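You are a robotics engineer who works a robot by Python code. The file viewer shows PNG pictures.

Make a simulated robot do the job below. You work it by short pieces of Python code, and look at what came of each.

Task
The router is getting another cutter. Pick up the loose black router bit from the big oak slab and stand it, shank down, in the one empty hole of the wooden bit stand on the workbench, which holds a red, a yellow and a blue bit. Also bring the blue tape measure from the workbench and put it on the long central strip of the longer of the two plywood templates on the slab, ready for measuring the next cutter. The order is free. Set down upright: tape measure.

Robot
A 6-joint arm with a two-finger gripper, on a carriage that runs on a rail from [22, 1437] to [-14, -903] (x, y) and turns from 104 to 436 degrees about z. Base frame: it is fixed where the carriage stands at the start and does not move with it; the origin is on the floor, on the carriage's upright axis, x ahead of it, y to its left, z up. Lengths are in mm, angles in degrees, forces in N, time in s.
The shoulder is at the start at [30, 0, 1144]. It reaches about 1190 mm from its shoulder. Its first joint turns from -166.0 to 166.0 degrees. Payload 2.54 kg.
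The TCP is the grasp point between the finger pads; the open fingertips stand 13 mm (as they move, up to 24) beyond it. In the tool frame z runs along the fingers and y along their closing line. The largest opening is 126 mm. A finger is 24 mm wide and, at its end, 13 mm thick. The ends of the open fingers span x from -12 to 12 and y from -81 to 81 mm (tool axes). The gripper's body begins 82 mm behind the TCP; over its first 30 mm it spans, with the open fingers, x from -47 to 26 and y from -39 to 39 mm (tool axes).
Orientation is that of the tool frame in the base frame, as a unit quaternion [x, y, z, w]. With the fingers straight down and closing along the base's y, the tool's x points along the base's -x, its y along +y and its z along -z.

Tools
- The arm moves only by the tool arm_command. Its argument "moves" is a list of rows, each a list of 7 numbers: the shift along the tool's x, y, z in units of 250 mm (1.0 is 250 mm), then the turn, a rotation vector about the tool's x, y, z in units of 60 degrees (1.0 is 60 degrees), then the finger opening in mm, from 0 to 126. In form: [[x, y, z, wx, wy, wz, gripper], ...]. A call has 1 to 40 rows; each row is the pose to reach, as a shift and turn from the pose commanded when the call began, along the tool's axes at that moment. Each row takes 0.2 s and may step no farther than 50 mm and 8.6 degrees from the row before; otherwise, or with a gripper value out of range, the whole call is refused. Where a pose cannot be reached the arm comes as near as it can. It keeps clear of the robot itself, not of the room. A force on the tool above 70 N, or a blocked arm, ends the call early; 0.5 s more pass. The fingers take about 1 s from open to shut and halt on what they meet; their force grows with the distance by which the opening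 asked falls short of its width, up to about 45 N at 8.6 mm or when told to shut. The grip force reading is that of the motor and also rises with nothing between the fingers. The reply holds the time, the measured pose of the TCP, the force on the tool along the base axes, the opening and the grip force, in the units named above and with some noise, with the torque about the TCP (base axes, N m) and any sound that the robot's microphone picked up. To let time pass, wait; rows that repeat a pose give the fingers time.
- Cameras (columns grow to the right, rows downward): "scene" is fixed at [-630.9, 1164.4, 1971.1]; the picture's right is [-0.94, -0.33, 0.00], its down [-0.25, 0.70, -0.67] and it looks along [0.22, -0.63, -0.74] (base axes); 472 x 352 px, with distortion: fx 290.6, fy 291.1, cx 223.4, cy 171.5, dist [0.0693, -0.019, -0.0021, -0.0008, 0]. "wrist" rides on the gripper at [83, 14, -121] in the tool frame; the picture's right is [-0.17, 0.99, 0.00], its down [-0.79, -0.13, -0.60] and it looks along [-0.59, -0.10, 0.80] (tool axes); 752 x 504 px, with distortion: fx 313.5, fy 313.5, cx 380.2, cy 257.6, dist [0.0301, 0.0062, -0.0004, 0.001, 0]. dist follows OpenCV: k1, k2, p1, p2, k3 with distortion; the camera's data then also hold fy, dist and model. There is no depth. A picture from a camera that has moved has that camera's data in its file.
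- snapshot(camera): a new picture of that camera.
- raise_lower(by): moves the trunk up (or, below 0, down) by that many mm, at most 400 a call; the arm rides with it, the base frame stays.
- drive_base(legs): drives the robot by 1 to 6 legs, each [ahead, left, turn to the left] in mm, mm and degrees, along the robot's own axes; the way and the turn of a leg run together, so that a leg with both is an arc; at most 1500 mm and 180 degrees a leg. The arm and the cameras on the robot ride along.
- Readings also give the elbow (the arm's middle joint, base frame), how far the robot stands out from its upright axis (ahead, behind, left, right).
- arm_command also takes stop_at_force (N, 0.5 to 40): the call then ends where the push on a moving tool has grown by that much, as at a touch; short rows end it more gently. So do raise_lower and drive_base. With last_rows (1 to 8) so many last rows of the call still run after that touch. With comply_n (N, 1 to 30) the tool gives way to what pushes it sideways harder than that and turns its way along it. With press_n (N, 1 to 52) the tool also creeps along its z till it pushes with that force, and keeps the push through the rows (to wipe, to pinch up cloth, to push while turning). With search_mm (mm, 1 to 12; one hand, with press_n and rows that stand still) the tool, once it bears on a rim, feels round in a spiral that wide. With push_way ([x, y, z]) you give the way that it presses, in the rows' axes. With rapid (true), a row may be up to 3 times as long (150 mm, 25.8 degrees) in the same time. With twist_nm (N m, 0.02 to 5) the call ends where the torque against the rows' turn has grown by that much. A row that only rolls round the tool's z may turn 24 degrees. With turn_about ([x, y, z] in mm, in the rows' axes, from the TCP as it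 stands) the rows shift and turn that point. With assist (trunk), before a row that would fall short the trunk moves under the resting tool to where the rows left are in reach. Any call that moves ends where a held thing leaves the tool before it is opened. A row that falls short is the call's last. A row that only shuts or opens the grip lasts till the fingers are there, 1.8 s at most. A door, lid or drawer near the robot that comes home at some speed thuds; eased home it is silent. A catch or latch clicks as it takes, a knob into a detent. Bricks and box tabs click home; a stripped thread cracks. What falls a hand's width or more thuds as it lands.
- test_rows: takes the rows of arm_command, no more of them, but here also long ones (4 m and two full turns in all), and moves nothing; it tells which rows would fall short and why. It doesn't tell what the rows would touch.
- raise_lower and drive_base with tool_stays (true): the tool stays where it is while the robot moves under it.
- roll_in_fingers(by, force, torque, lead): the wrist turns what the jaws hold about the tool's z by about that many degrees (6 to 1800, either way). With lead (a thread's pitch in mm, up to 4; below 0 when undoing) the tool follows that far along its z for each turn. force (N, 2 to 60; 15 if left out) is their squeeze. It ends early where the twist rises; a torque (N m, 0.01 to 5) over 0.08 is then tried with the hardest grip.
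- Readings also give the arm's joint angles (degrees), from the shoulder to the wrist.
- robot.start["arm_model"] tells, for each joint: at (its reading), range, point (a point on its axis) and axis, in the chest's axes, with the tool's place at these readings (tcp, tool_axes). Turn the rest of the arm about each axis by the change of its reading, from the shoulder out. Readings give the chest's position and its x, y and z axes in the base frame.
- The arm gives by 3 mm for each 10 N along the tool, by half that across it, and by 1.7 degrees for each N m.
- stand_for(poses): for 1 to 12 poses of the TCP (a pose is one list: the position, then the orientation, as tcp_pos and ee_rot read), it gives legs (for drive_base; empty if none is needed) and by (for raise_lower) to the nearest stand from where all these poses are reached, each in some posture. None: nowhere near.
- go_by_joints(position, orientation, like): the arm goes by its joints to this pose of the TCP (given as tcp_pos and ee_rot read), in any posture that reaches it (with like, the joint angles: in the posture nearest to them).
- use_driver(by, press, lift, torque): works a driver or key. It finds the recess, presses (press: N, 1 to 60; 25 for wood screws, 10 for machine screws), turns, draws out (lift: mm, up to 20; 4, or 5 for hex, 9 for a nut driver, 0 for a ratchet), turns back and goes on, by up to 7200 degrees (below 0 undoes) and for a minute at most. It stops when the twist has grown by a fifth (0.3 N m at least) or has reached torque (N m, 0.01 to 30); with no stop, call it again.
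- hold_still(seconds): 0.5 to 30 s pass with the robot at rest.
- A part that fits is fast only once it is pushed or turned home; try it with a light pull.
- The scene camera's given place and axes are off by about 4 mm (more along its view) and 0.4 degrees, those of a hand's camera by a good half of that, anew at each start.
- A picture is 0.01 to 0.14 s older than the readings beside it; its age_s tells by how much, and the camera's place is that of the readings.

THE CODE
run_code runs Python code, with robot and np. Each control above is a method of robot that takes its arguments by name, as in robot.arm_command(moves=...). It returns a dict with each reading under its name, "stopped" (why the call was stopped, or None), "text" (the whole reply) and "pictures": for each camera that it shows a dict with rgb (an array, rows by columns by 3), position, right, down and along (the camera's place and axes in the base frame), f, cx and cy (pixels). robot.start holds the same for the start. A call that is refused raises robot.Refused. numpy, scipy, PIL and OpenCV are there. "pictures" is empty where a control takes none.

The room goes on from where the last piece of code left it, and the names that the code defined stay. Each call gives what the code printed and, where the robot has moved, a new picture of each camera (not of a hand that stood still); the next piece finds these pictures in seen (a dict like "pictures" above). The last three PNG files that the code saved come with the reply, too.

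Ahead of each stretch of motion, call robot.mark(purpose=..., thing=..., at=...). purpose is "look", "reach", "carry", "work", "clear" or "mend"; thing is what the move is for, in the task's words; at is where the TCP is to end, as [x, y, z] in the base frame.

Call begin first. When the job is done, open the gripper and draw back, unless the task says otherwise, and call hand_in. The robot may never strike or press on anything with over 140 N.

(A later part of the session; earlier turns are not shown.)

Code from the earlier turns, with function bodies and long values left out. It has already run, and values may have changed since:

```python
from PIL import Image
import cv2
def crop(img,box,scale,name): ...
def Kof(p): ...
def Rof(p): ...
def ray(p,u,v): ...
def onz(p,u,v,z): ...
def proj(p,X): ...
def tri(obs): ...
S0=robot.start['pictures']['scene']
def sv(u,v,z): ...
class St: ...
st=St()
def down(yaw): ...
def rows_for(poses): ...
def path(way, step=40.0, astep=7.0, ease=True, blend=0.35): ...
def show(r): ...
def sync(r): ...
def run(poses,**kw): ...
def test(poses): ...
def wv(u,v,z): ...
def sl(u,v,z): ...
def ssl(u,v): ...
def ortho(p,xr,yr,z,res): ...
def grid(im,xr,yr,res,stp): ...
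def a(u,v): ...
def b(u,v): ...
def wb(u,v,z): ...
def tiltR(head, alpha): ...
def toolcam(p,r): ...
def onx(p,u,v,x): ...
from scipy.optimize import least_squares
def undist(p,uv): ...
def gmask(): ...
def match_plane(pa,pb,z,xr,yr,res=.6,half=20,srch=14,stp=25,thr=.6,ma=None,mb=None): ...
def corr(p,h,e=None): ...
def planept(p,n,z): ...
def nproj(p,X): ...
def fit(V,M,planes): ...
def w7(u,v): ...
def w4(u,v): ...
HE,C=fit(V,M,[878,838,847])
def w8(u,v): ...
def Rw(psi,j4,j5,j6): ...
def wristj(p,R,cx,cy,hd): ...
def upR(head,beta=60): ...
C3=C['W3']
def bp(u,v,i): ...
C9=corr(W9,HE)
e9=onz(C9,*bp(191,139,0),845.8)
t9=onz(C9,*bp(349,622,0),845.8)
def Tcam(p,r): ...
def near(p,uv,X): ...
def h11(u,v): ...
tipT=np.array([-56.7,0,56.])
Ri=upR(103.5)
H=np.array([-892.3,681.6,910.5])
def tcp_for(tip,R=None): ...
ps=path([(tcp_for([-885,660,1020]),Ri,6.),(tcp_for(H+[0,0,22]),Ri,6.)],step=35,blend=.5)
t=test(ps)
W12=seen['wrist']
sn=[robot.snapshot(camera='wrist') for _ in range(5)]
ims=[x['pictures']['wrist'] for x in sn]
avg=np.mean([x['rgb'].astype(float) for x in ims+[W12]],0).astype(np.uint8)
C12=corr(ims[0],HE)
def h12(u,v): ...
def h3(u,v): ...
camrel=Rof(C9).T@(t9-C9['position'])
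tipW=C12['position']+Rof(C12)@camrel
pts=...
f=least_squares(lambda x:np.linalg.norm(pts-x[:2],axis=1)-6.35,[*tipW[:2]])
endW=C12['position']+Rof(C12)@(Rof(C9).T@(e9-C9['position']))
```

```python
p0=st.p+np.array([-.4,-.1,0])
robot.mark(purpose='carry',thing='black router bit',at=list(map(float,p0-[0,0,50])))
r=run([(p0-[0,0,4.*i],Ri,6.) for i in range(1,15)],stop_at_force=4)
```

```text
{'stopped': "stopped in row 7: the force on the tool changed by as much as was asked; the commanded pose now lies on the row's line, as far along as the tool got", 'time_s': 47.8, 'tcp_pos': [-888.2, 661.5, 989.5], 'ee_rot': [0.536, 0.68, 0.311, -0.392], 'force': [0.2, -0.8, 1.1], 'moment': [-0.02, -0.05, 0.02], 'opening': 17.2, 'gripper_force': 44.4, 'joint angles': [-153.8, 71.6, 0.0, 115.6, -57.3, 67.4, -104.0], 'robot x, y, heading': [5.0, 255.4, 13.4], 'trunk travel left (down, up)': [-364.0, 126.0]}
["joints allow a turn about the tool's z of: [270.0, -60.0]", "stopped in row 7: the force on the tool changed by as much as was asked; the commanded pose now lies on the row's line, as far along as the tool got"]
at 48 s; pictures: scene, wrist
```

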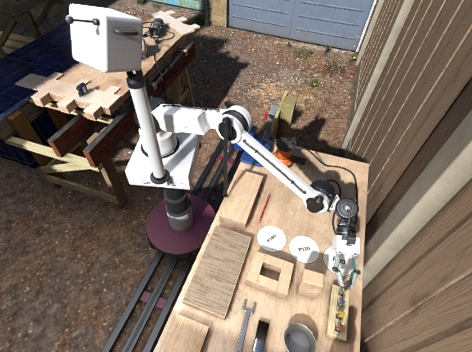

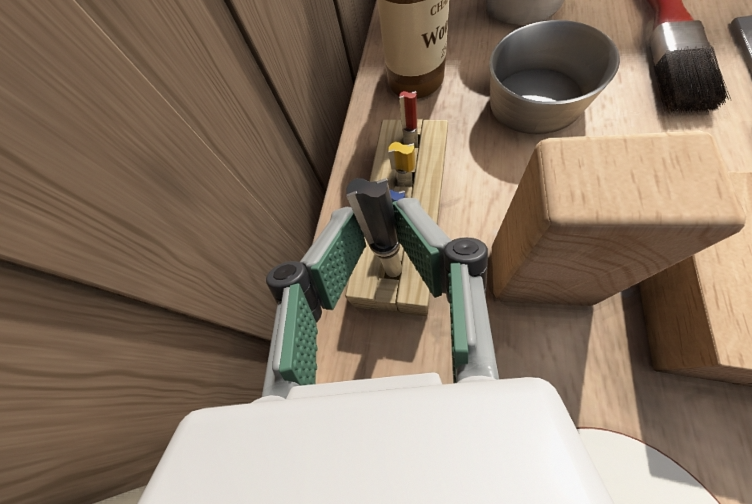

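```python
W13=seen['wrist'];r13=st.last
ims=[robot.snapshot(camera='wrist')['pictures']['wrist'] for _ in range(5)]
avg=np.mean([x['rgb'].astype(float) for x in ims+[W13]],0).astype(np.uint8)
crop(avg,(340,235,435,330),11,'w.png')
C13=corr(ims[0],HE);print(C13['position'],C13['position']+Rof(C13)@camrel)
```

```text
[-859.53  604.59 1122.6 ] [-892.3   683.64  909.03]
at 48 s; pictures: w.png
```

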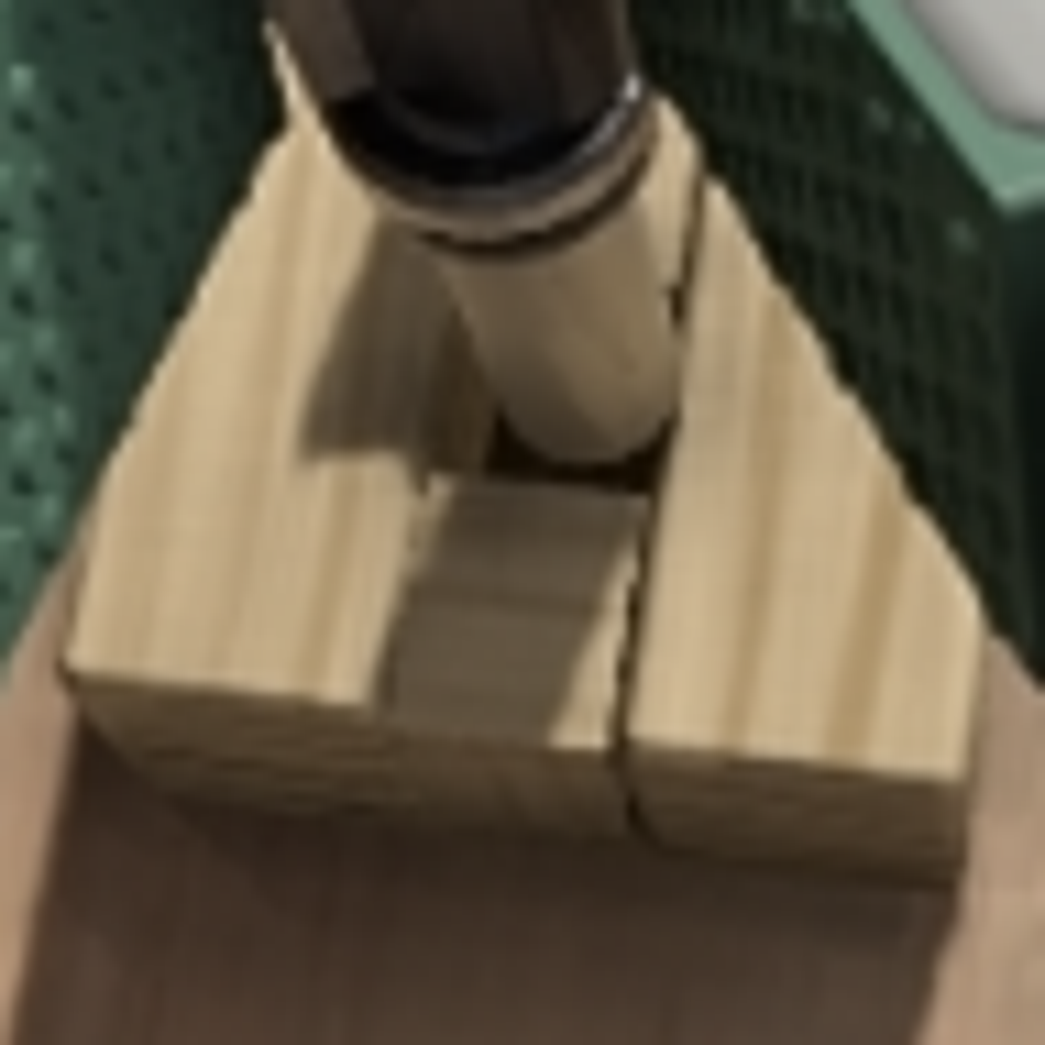

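```python
def h13(u,v): return (C13,340+u/11-.5,235+v/11-.5)
z=909
nl,nr,fr=[onz(*h13(u,v),z) for u,v in[(428,470),(655,496),(686,292)]];print(nl,nr,fr,(nl+fr)/2)
pts=np.array([onz(*h13(u+110,v),z)[:2] for u,v in[(392,412),(410,438),(440,457),(475,463),(510,457),(545,435),(568,405),(573,375)]])
f=least_squares(lambda x:np.linalg.norm(pts-x[:2],axis=1)-x[2],[*tipW[:2],6.3]);print(f.x)
print('offset',(nl+fr)[:2]/2-f.x[:2],'cmd line',p0,'now',st.p,(st.R*Ri.inv()).as_rotvec(degrees=True))
```

```text
[-901.77  675.65  909.  ] [-886.54  675.37  909.  ] [-886.27  689.87  909.  ] [-894.02  682.76  909.  ]
[-892.02  683.46    6.33]
offset [-2.  -0.7] cmd line [-888.    661.91 1009.6 ] now [-888.2  661.5  989.5] [ 0.08 -0.14 -0.08]
at 48 s; pictures: none, as the robot has not moved
```

```python
p0=st.p+np.array([-2.,-.7,0]);Rc=st.R
robot.mark(purpose='carry',thing='black router bit',at=list(map(float,p0-[0,0,28])))
r=run([(st.p+[-1.2,-.4,1.2],Rc,6.),(p0+[0,0,1.],Rc,6.),(p0+[0,0,-1.],Rc,6.)]+[(p0-[0,0,4.*i],Rc,6.) for i in range(1,10)],stop_at_force=5)
```

```text
{'stopped': "stopped in row 5: the force on the tool changed by as much as was asked; the commanded pose now lies on the row's line, as far along as the tool got", 'time_s': 49.3, 'tcp_pos': [-889.8, 660.5, 989.1], 'ee_rot': [0.537, 0.679, 0.312, -0.392], 'force': [0.9, 0.2, -0.1], 'moment': [0.01, -0.02, 0.02], 'opening': 17.2, 'gripper_force': 44.7, 'joint angles': [-153.9, 71.9, 0.0, 115.4, -57.4, 67.5, -103.9], 'robot x, y, heading': [5.0, 255.4, 13.4], 'trunk travel left (down, up)': [-364.0, 126.0]}
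["joints allow a turn about the tool's z of: [270.0, -60.0]", "stopped in row 5: the force on the tool changed by as much as was asked; the commanded pose now lies on the row's line, as far along as the tool got"]
at 49 s; pictures: scene, wrist
```

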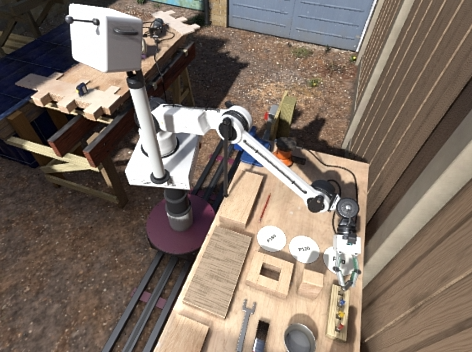

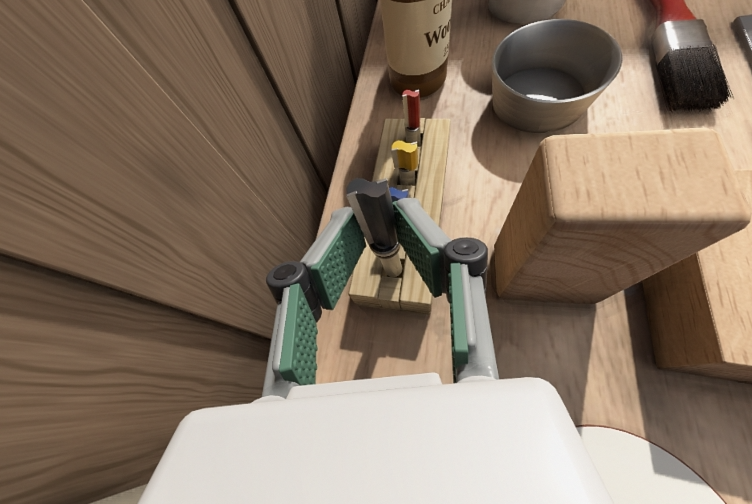

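```python
W14=seen['wrist'];r14=st.last
ims=[robot.snapshot(camera='wrist')['pictures']['wrist'] for _ in range(5)]
avg=np.mean([x['rgb'].astype(float) for x in ims+[W14]],0).astype(np.uint8)
crop(avg,(340,235,435,330),11,'w.png')
crop((255*(avg/255.)**.6).astype(np.uint8),(370,245,415,290),22,'w2.png')
C14=corr(ims[0],HE);print(C14['position'],C14['position']+Rof(C14)@camrel)
```

```text
[-859.34  601.78 1123.  ] [-891.99  681.12  909.52]
at 49 s; pictures: w.png, w2.png
```

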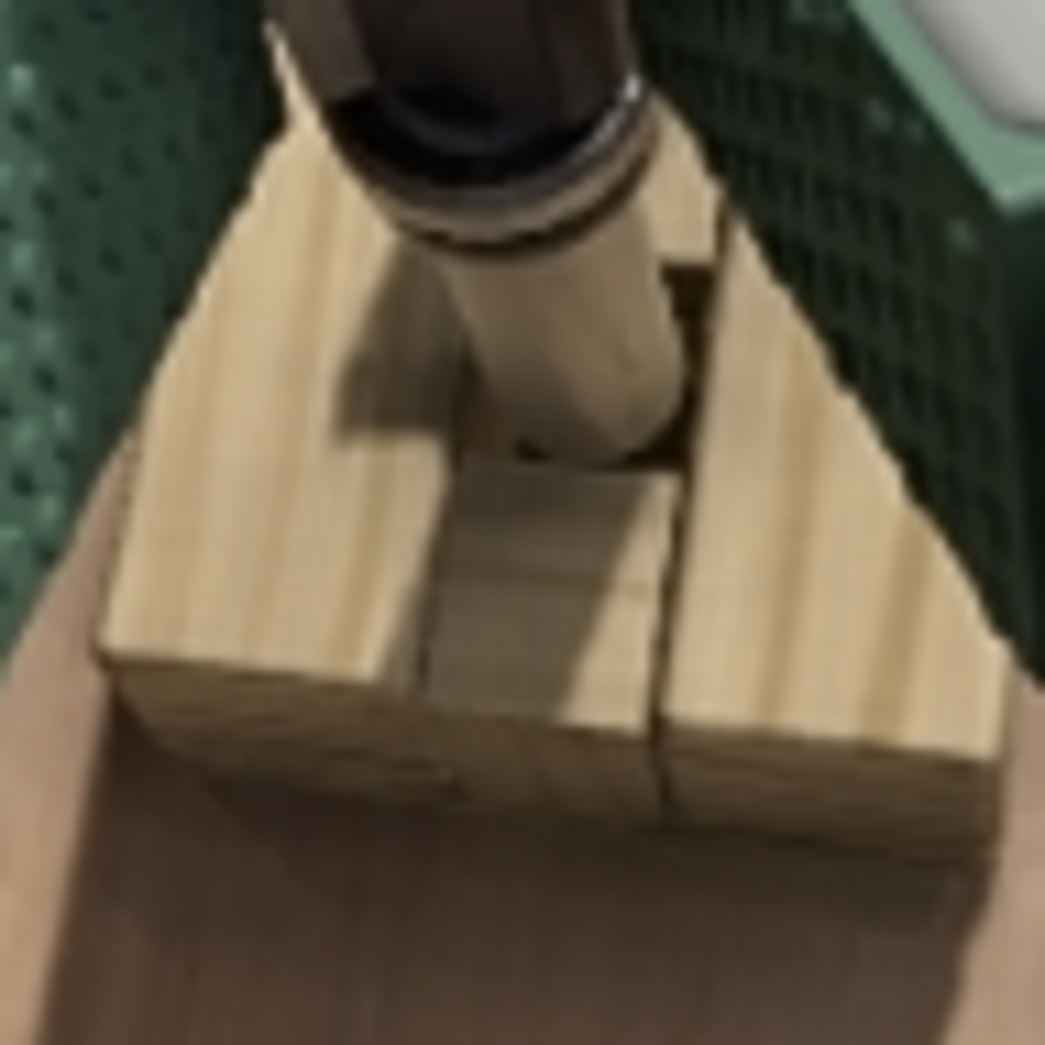

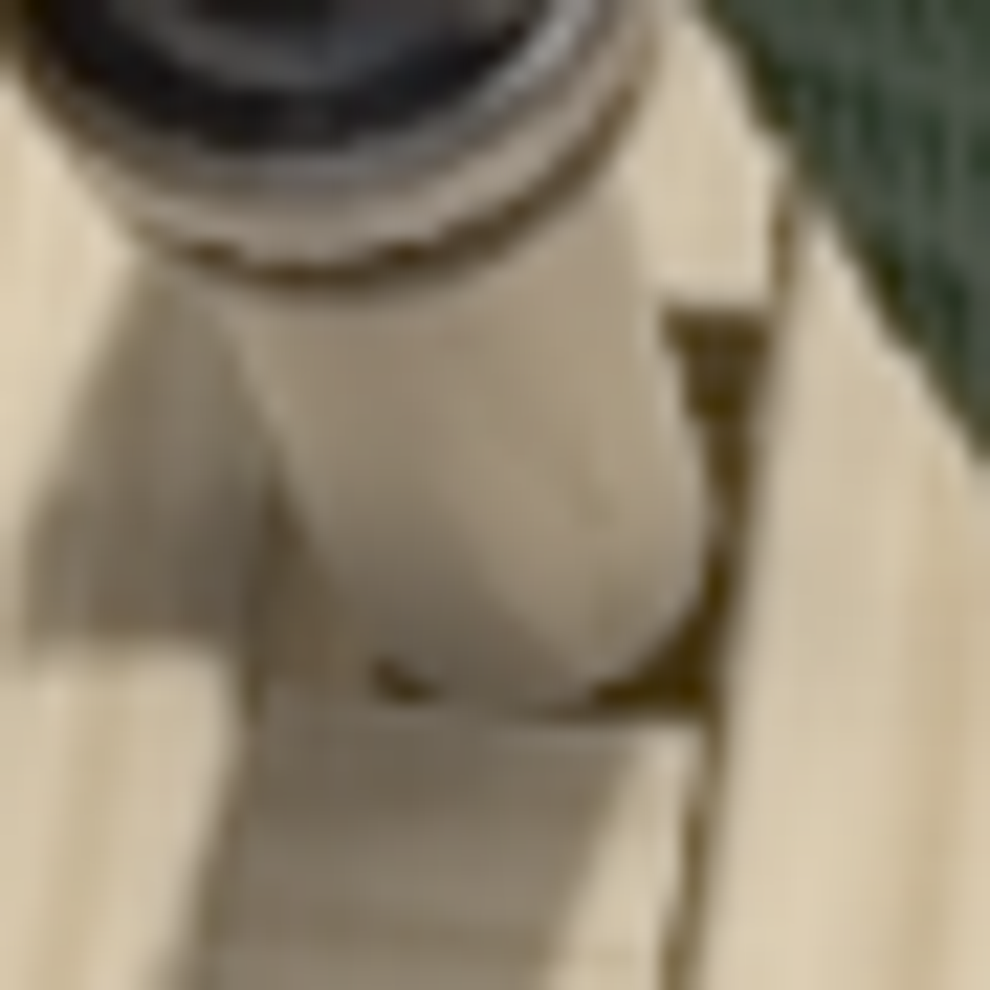

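```python
p0=st.p.copy();Rc=st.R
robot.mark(purpose='work',thing='black router bit',at=list(map(float,p0+[0,1.6,-28])))
pw=[float(x) for x in Rc.inv().apply([0,0,-1])]
r=run([(p0+[0,y,0],Rc,6.) for y in [.6,1.2]+[1.6]*12],press_n=3,push_way=pw)
```

```text
{'stopped': None, 'time_s': 52.4, 'tcp_pos': [-891.0, 662.7, 981.8], 'ee_rot': [0.536, 0.68, 0.311, -0.392], 'force': [-0.5, 0.4, -1.4], 'moment': [-0.03, 0.0, 0.02], 'opening': 17.2, 'gripper_force': 44.6, 'joint angles': [-153.8, 72.6, 0.0, 115.6, -57.3, 67.4, -104.0], 'robot x, y, heading': [5.0, 255.4, 13.4], 'trunk travel left (down, up)': [-364.0, 126.0]}
['mean force: [0.02, -0.1, -0.97]', "joints allow a turn about the tool's z of: [270.0, -60.0]"]
at 52 s; pictures: scene, wrist
```

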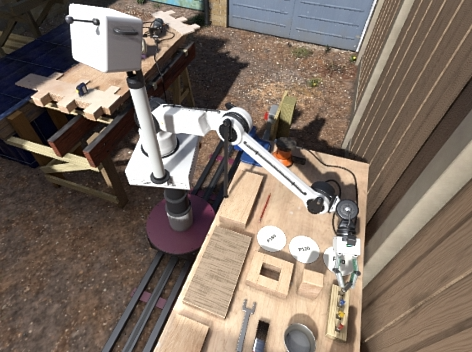

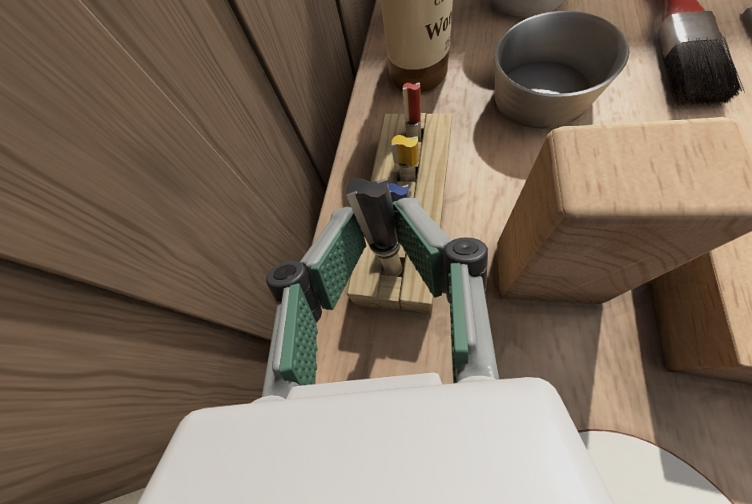

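```python
p0=st.p.copy();Rc=st.R
robot.mark(purpose='carry',thing='black router bit',at=list(map(float,p0+[0,0,-20])))
r=run([(p0-[0,0,4.*i],Rc,6.) for i in range(1,9)],stop_at_force=5)
```

```text
{'stopped': "stopped in row 6: the force on the tool changed by as much as was asked; the commanded pose now lies on the row's line, as far along as the tool got", 'time_s': 54.2, 'tcp_pos': [-890.3, 662.0, 964.6], 'ee_rot': [0.536, 0.68, 0.311, -0.392], 'force': [-0.2, -0.5, 0.4], 'moment': [0.03, 0.01, 0.0], 'opening': 17.2, 'gripper_force': 44.7, 'joint angles': [-153.9, 74.0, 0.0, 116.6, -57.4, 67.4, -103.9], 'robot x, y, heading': [5.0, 255.4, 13.4], 'trunk travel left (down, up)': [-364.0, 126.0]}
["joints allow a turn about the tool's z of: [270.0, -60.0]", "stopped in row 6: the force on the tool changed by as much as was asked; the commanded pose now lies on the row's line, as far along as the tool got"]
at 54 s; pictures: scene, wrist
```

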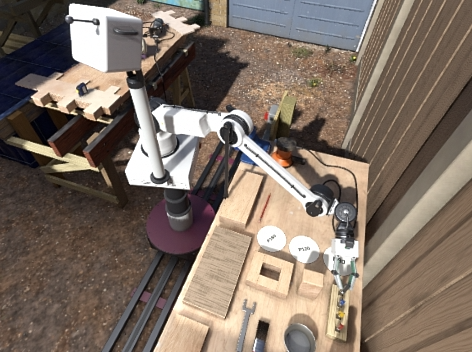

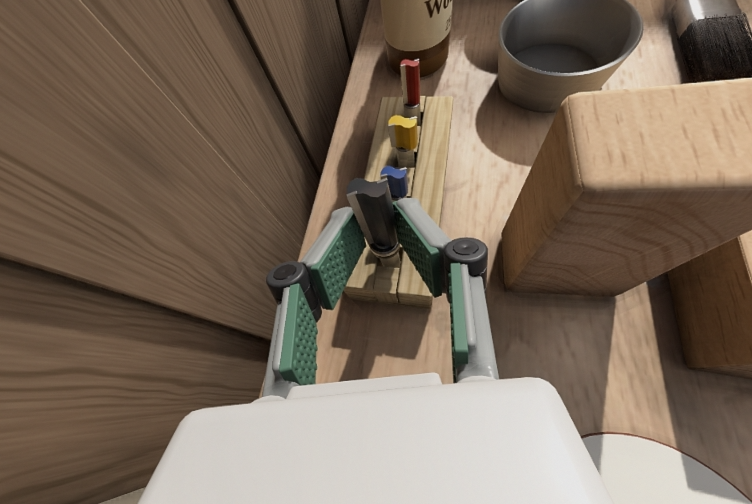

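```python
Rc=st.R;zt=Rc.apply([0,0,1]);p0=st.p.copy();pe=p0-130*zt+[15,0,45]
robot.mark(purpose='clear',thing='black router bit',at=list(map(float,pe)))
r=run([(p0,Rc,42.)])
r=run(path([(p0-50*zt,Rc,42.),(pe,Rc,70.)],step=35))
```

```text
{'stopped': None, 'time_s': 54.9, 'tcp_pos': [-888.7, 662.4, 964.9], 'ee_rot': [0.536, 0.68, 0.311, -0.392], 'force': [0.5, -0.2, 0.1], 'moment': [0.01, 0.0, 0.0], 'opening': 40.3, 'gripper_force': 0.1, 'joint angles': [-153.8, 73.8, 0.0, 116.8, -57.4, 67.4, -104.0], 'robot x, y, heading': [5.0, 255.4, 13.4], 'trunk travel left (down, up)': [-364.0, 126.0]}
['mean force: [0.0, 0.34, 0.07]', "joints allow a turn about the tool's z of: [270.0, -60.0]"]
{'stopped': None, 'time_s': 56.9, 'tcp_pos': [-848.4, 552.2, 1076.2], 'ee_rot': [0.538, 0.679, 0.31, -0.392], 'force': [0.6, 1.1, -0.1], 'moment': [-0.01, 0.01, 0.0], 'opening': 68.5, 'gripper_force': 0.0, 'joint angles': [-160.5, 57.0, 0.0, 117.9, -58.4, 73.1, -100.1], 'robot x, y, heading': [5.0, 255.4, 13.4], 'trunk travel left (down, up)': [-364.0, 126.0]}
["joints allow a turn about the tool's z of: [270.0, -70.0]"]
at 57 s; pictures: scene, wrist
```

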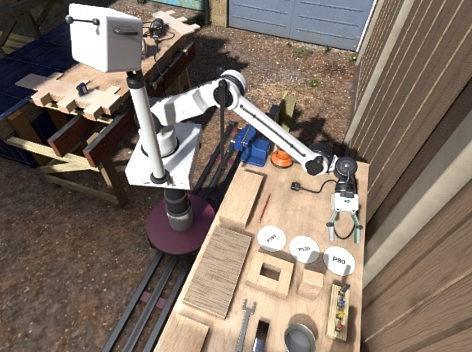

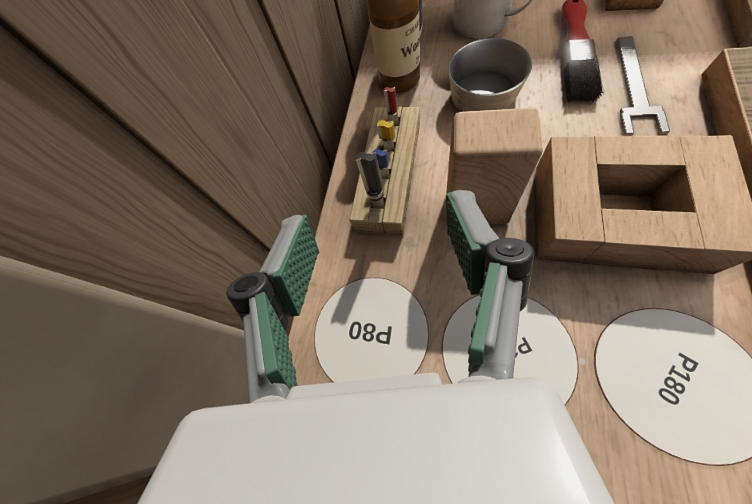

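```python
Wf=seen['wrist'];Sf=seen['scene'];Cf=corr(Wf,HE)
im=Wf['rgb'].copy();print(proj(Cf,[[-894,682.8,909],[-894,682.8,984]]))
crop(im,(330,75,440,245),6,'w.png')
Image.fromarray(np.hstack([cv2.resize(p['rgb'][10:130,10:180],None,fx=4.5,fy=4.5,interpolation=cv2.INTER_CUBIC) for p in(S0,Sf)])).save('s.png')
Image.fromarray(np.hstack([cv2.resize(p['rgb'][120:352,190:380],None,fx=4,fy=4,interpolation=cv2.INTER_CUBIC) for p in(S0,Sf)])).save('s2.png')
```

```text
[[378.19 202.88]
 [366.03 158.19]]
at 57 s; pictures: w.png, s.png, s2.png
```

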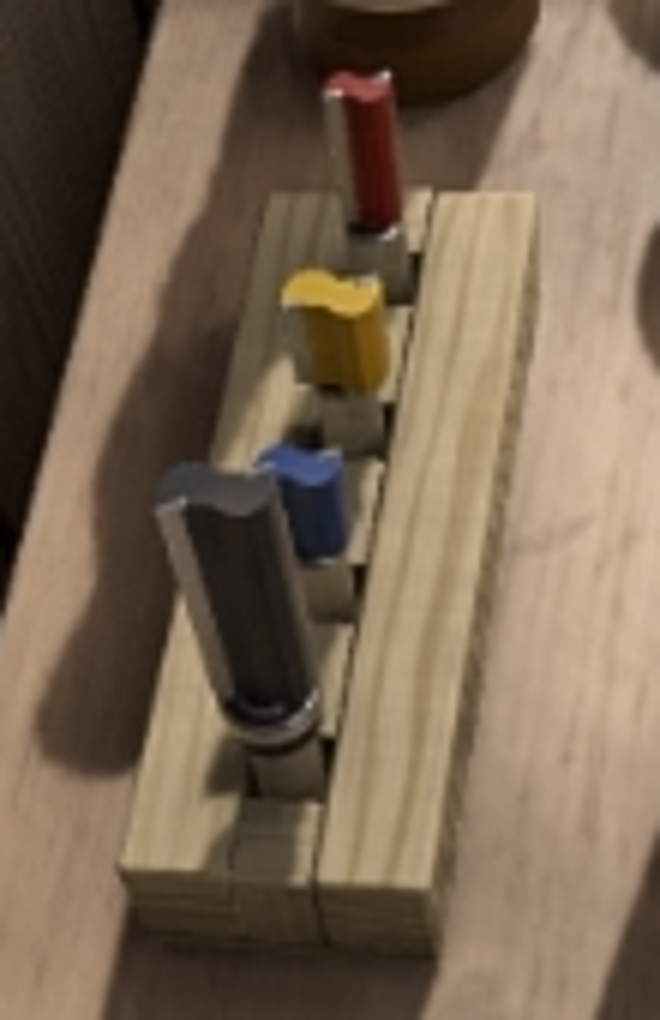

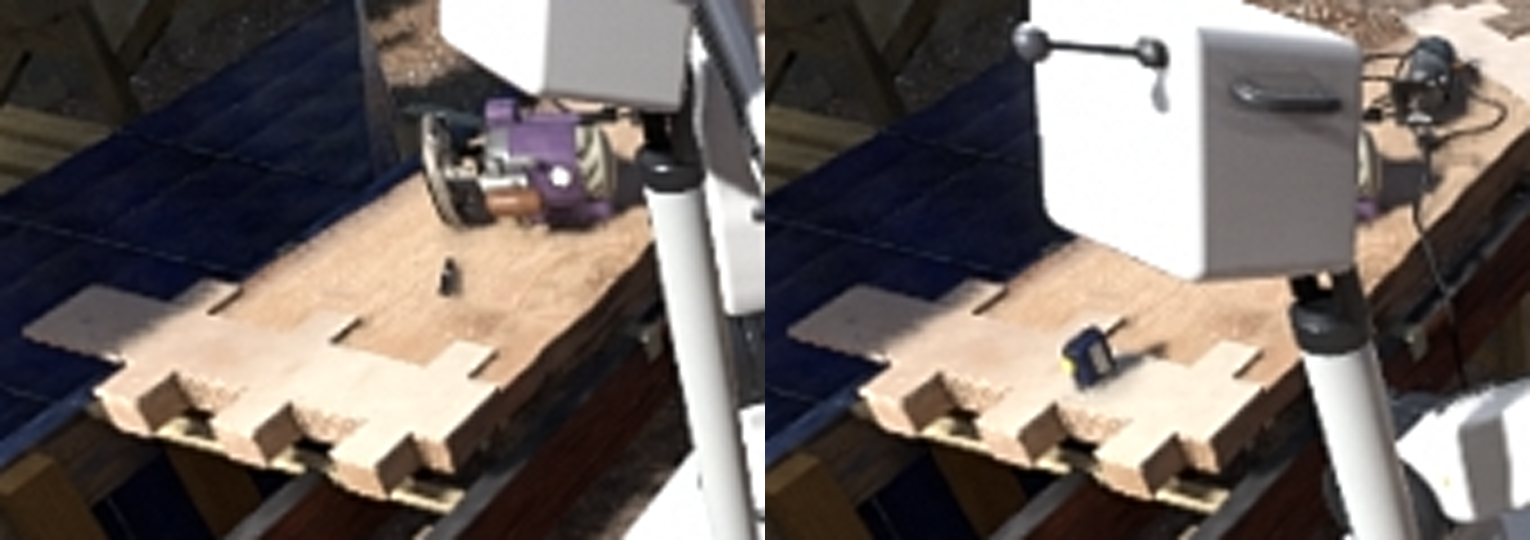

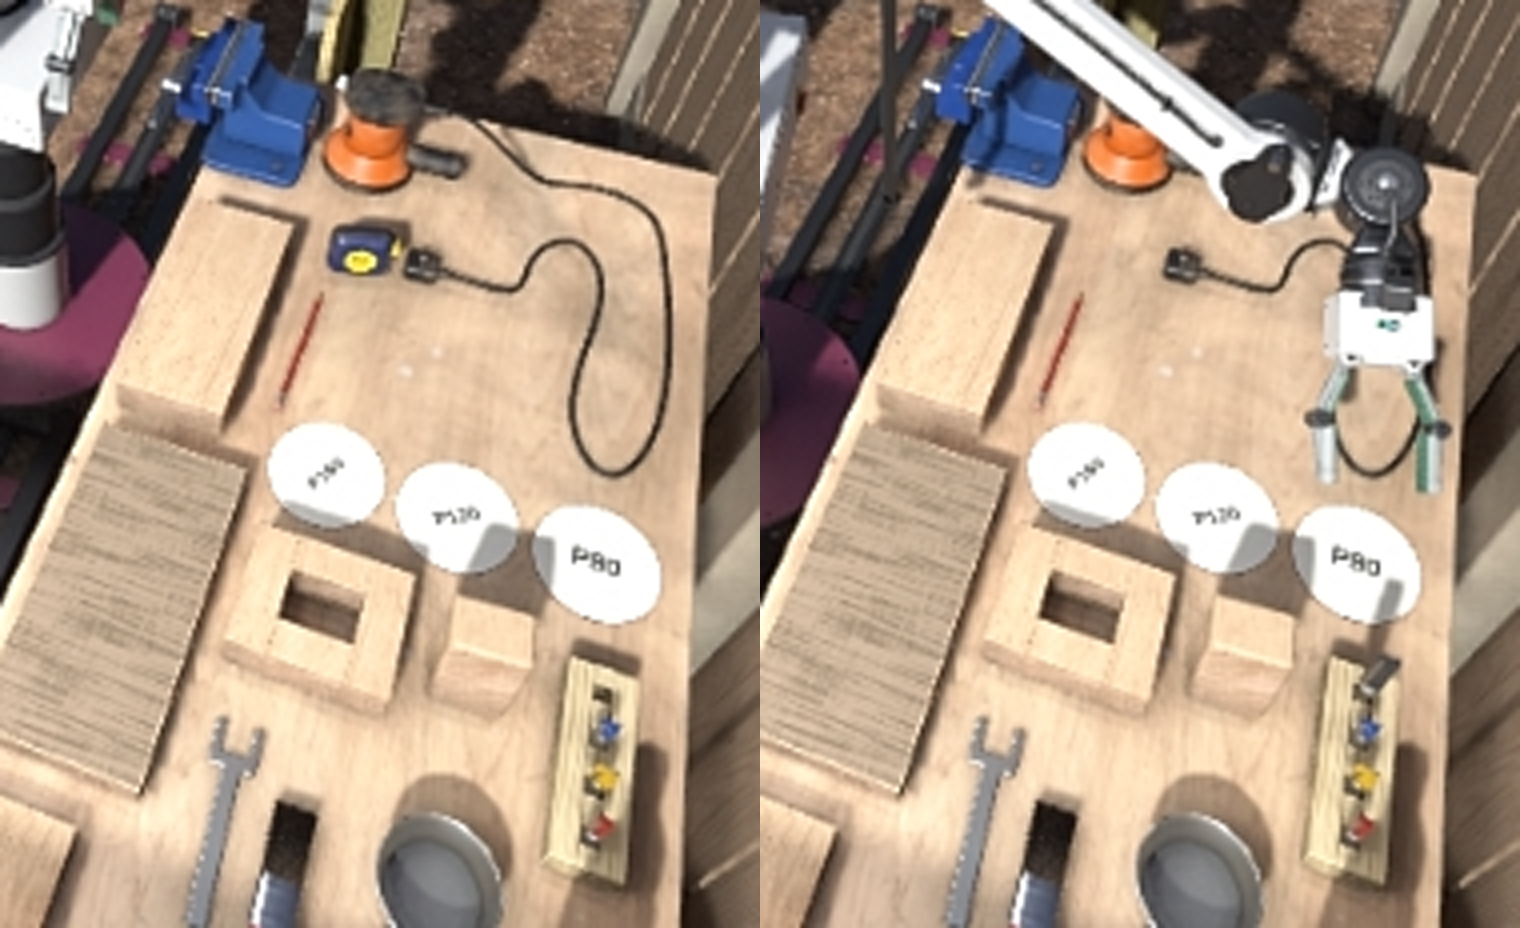

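Request:
hand_in()

```text
Handed in.
```

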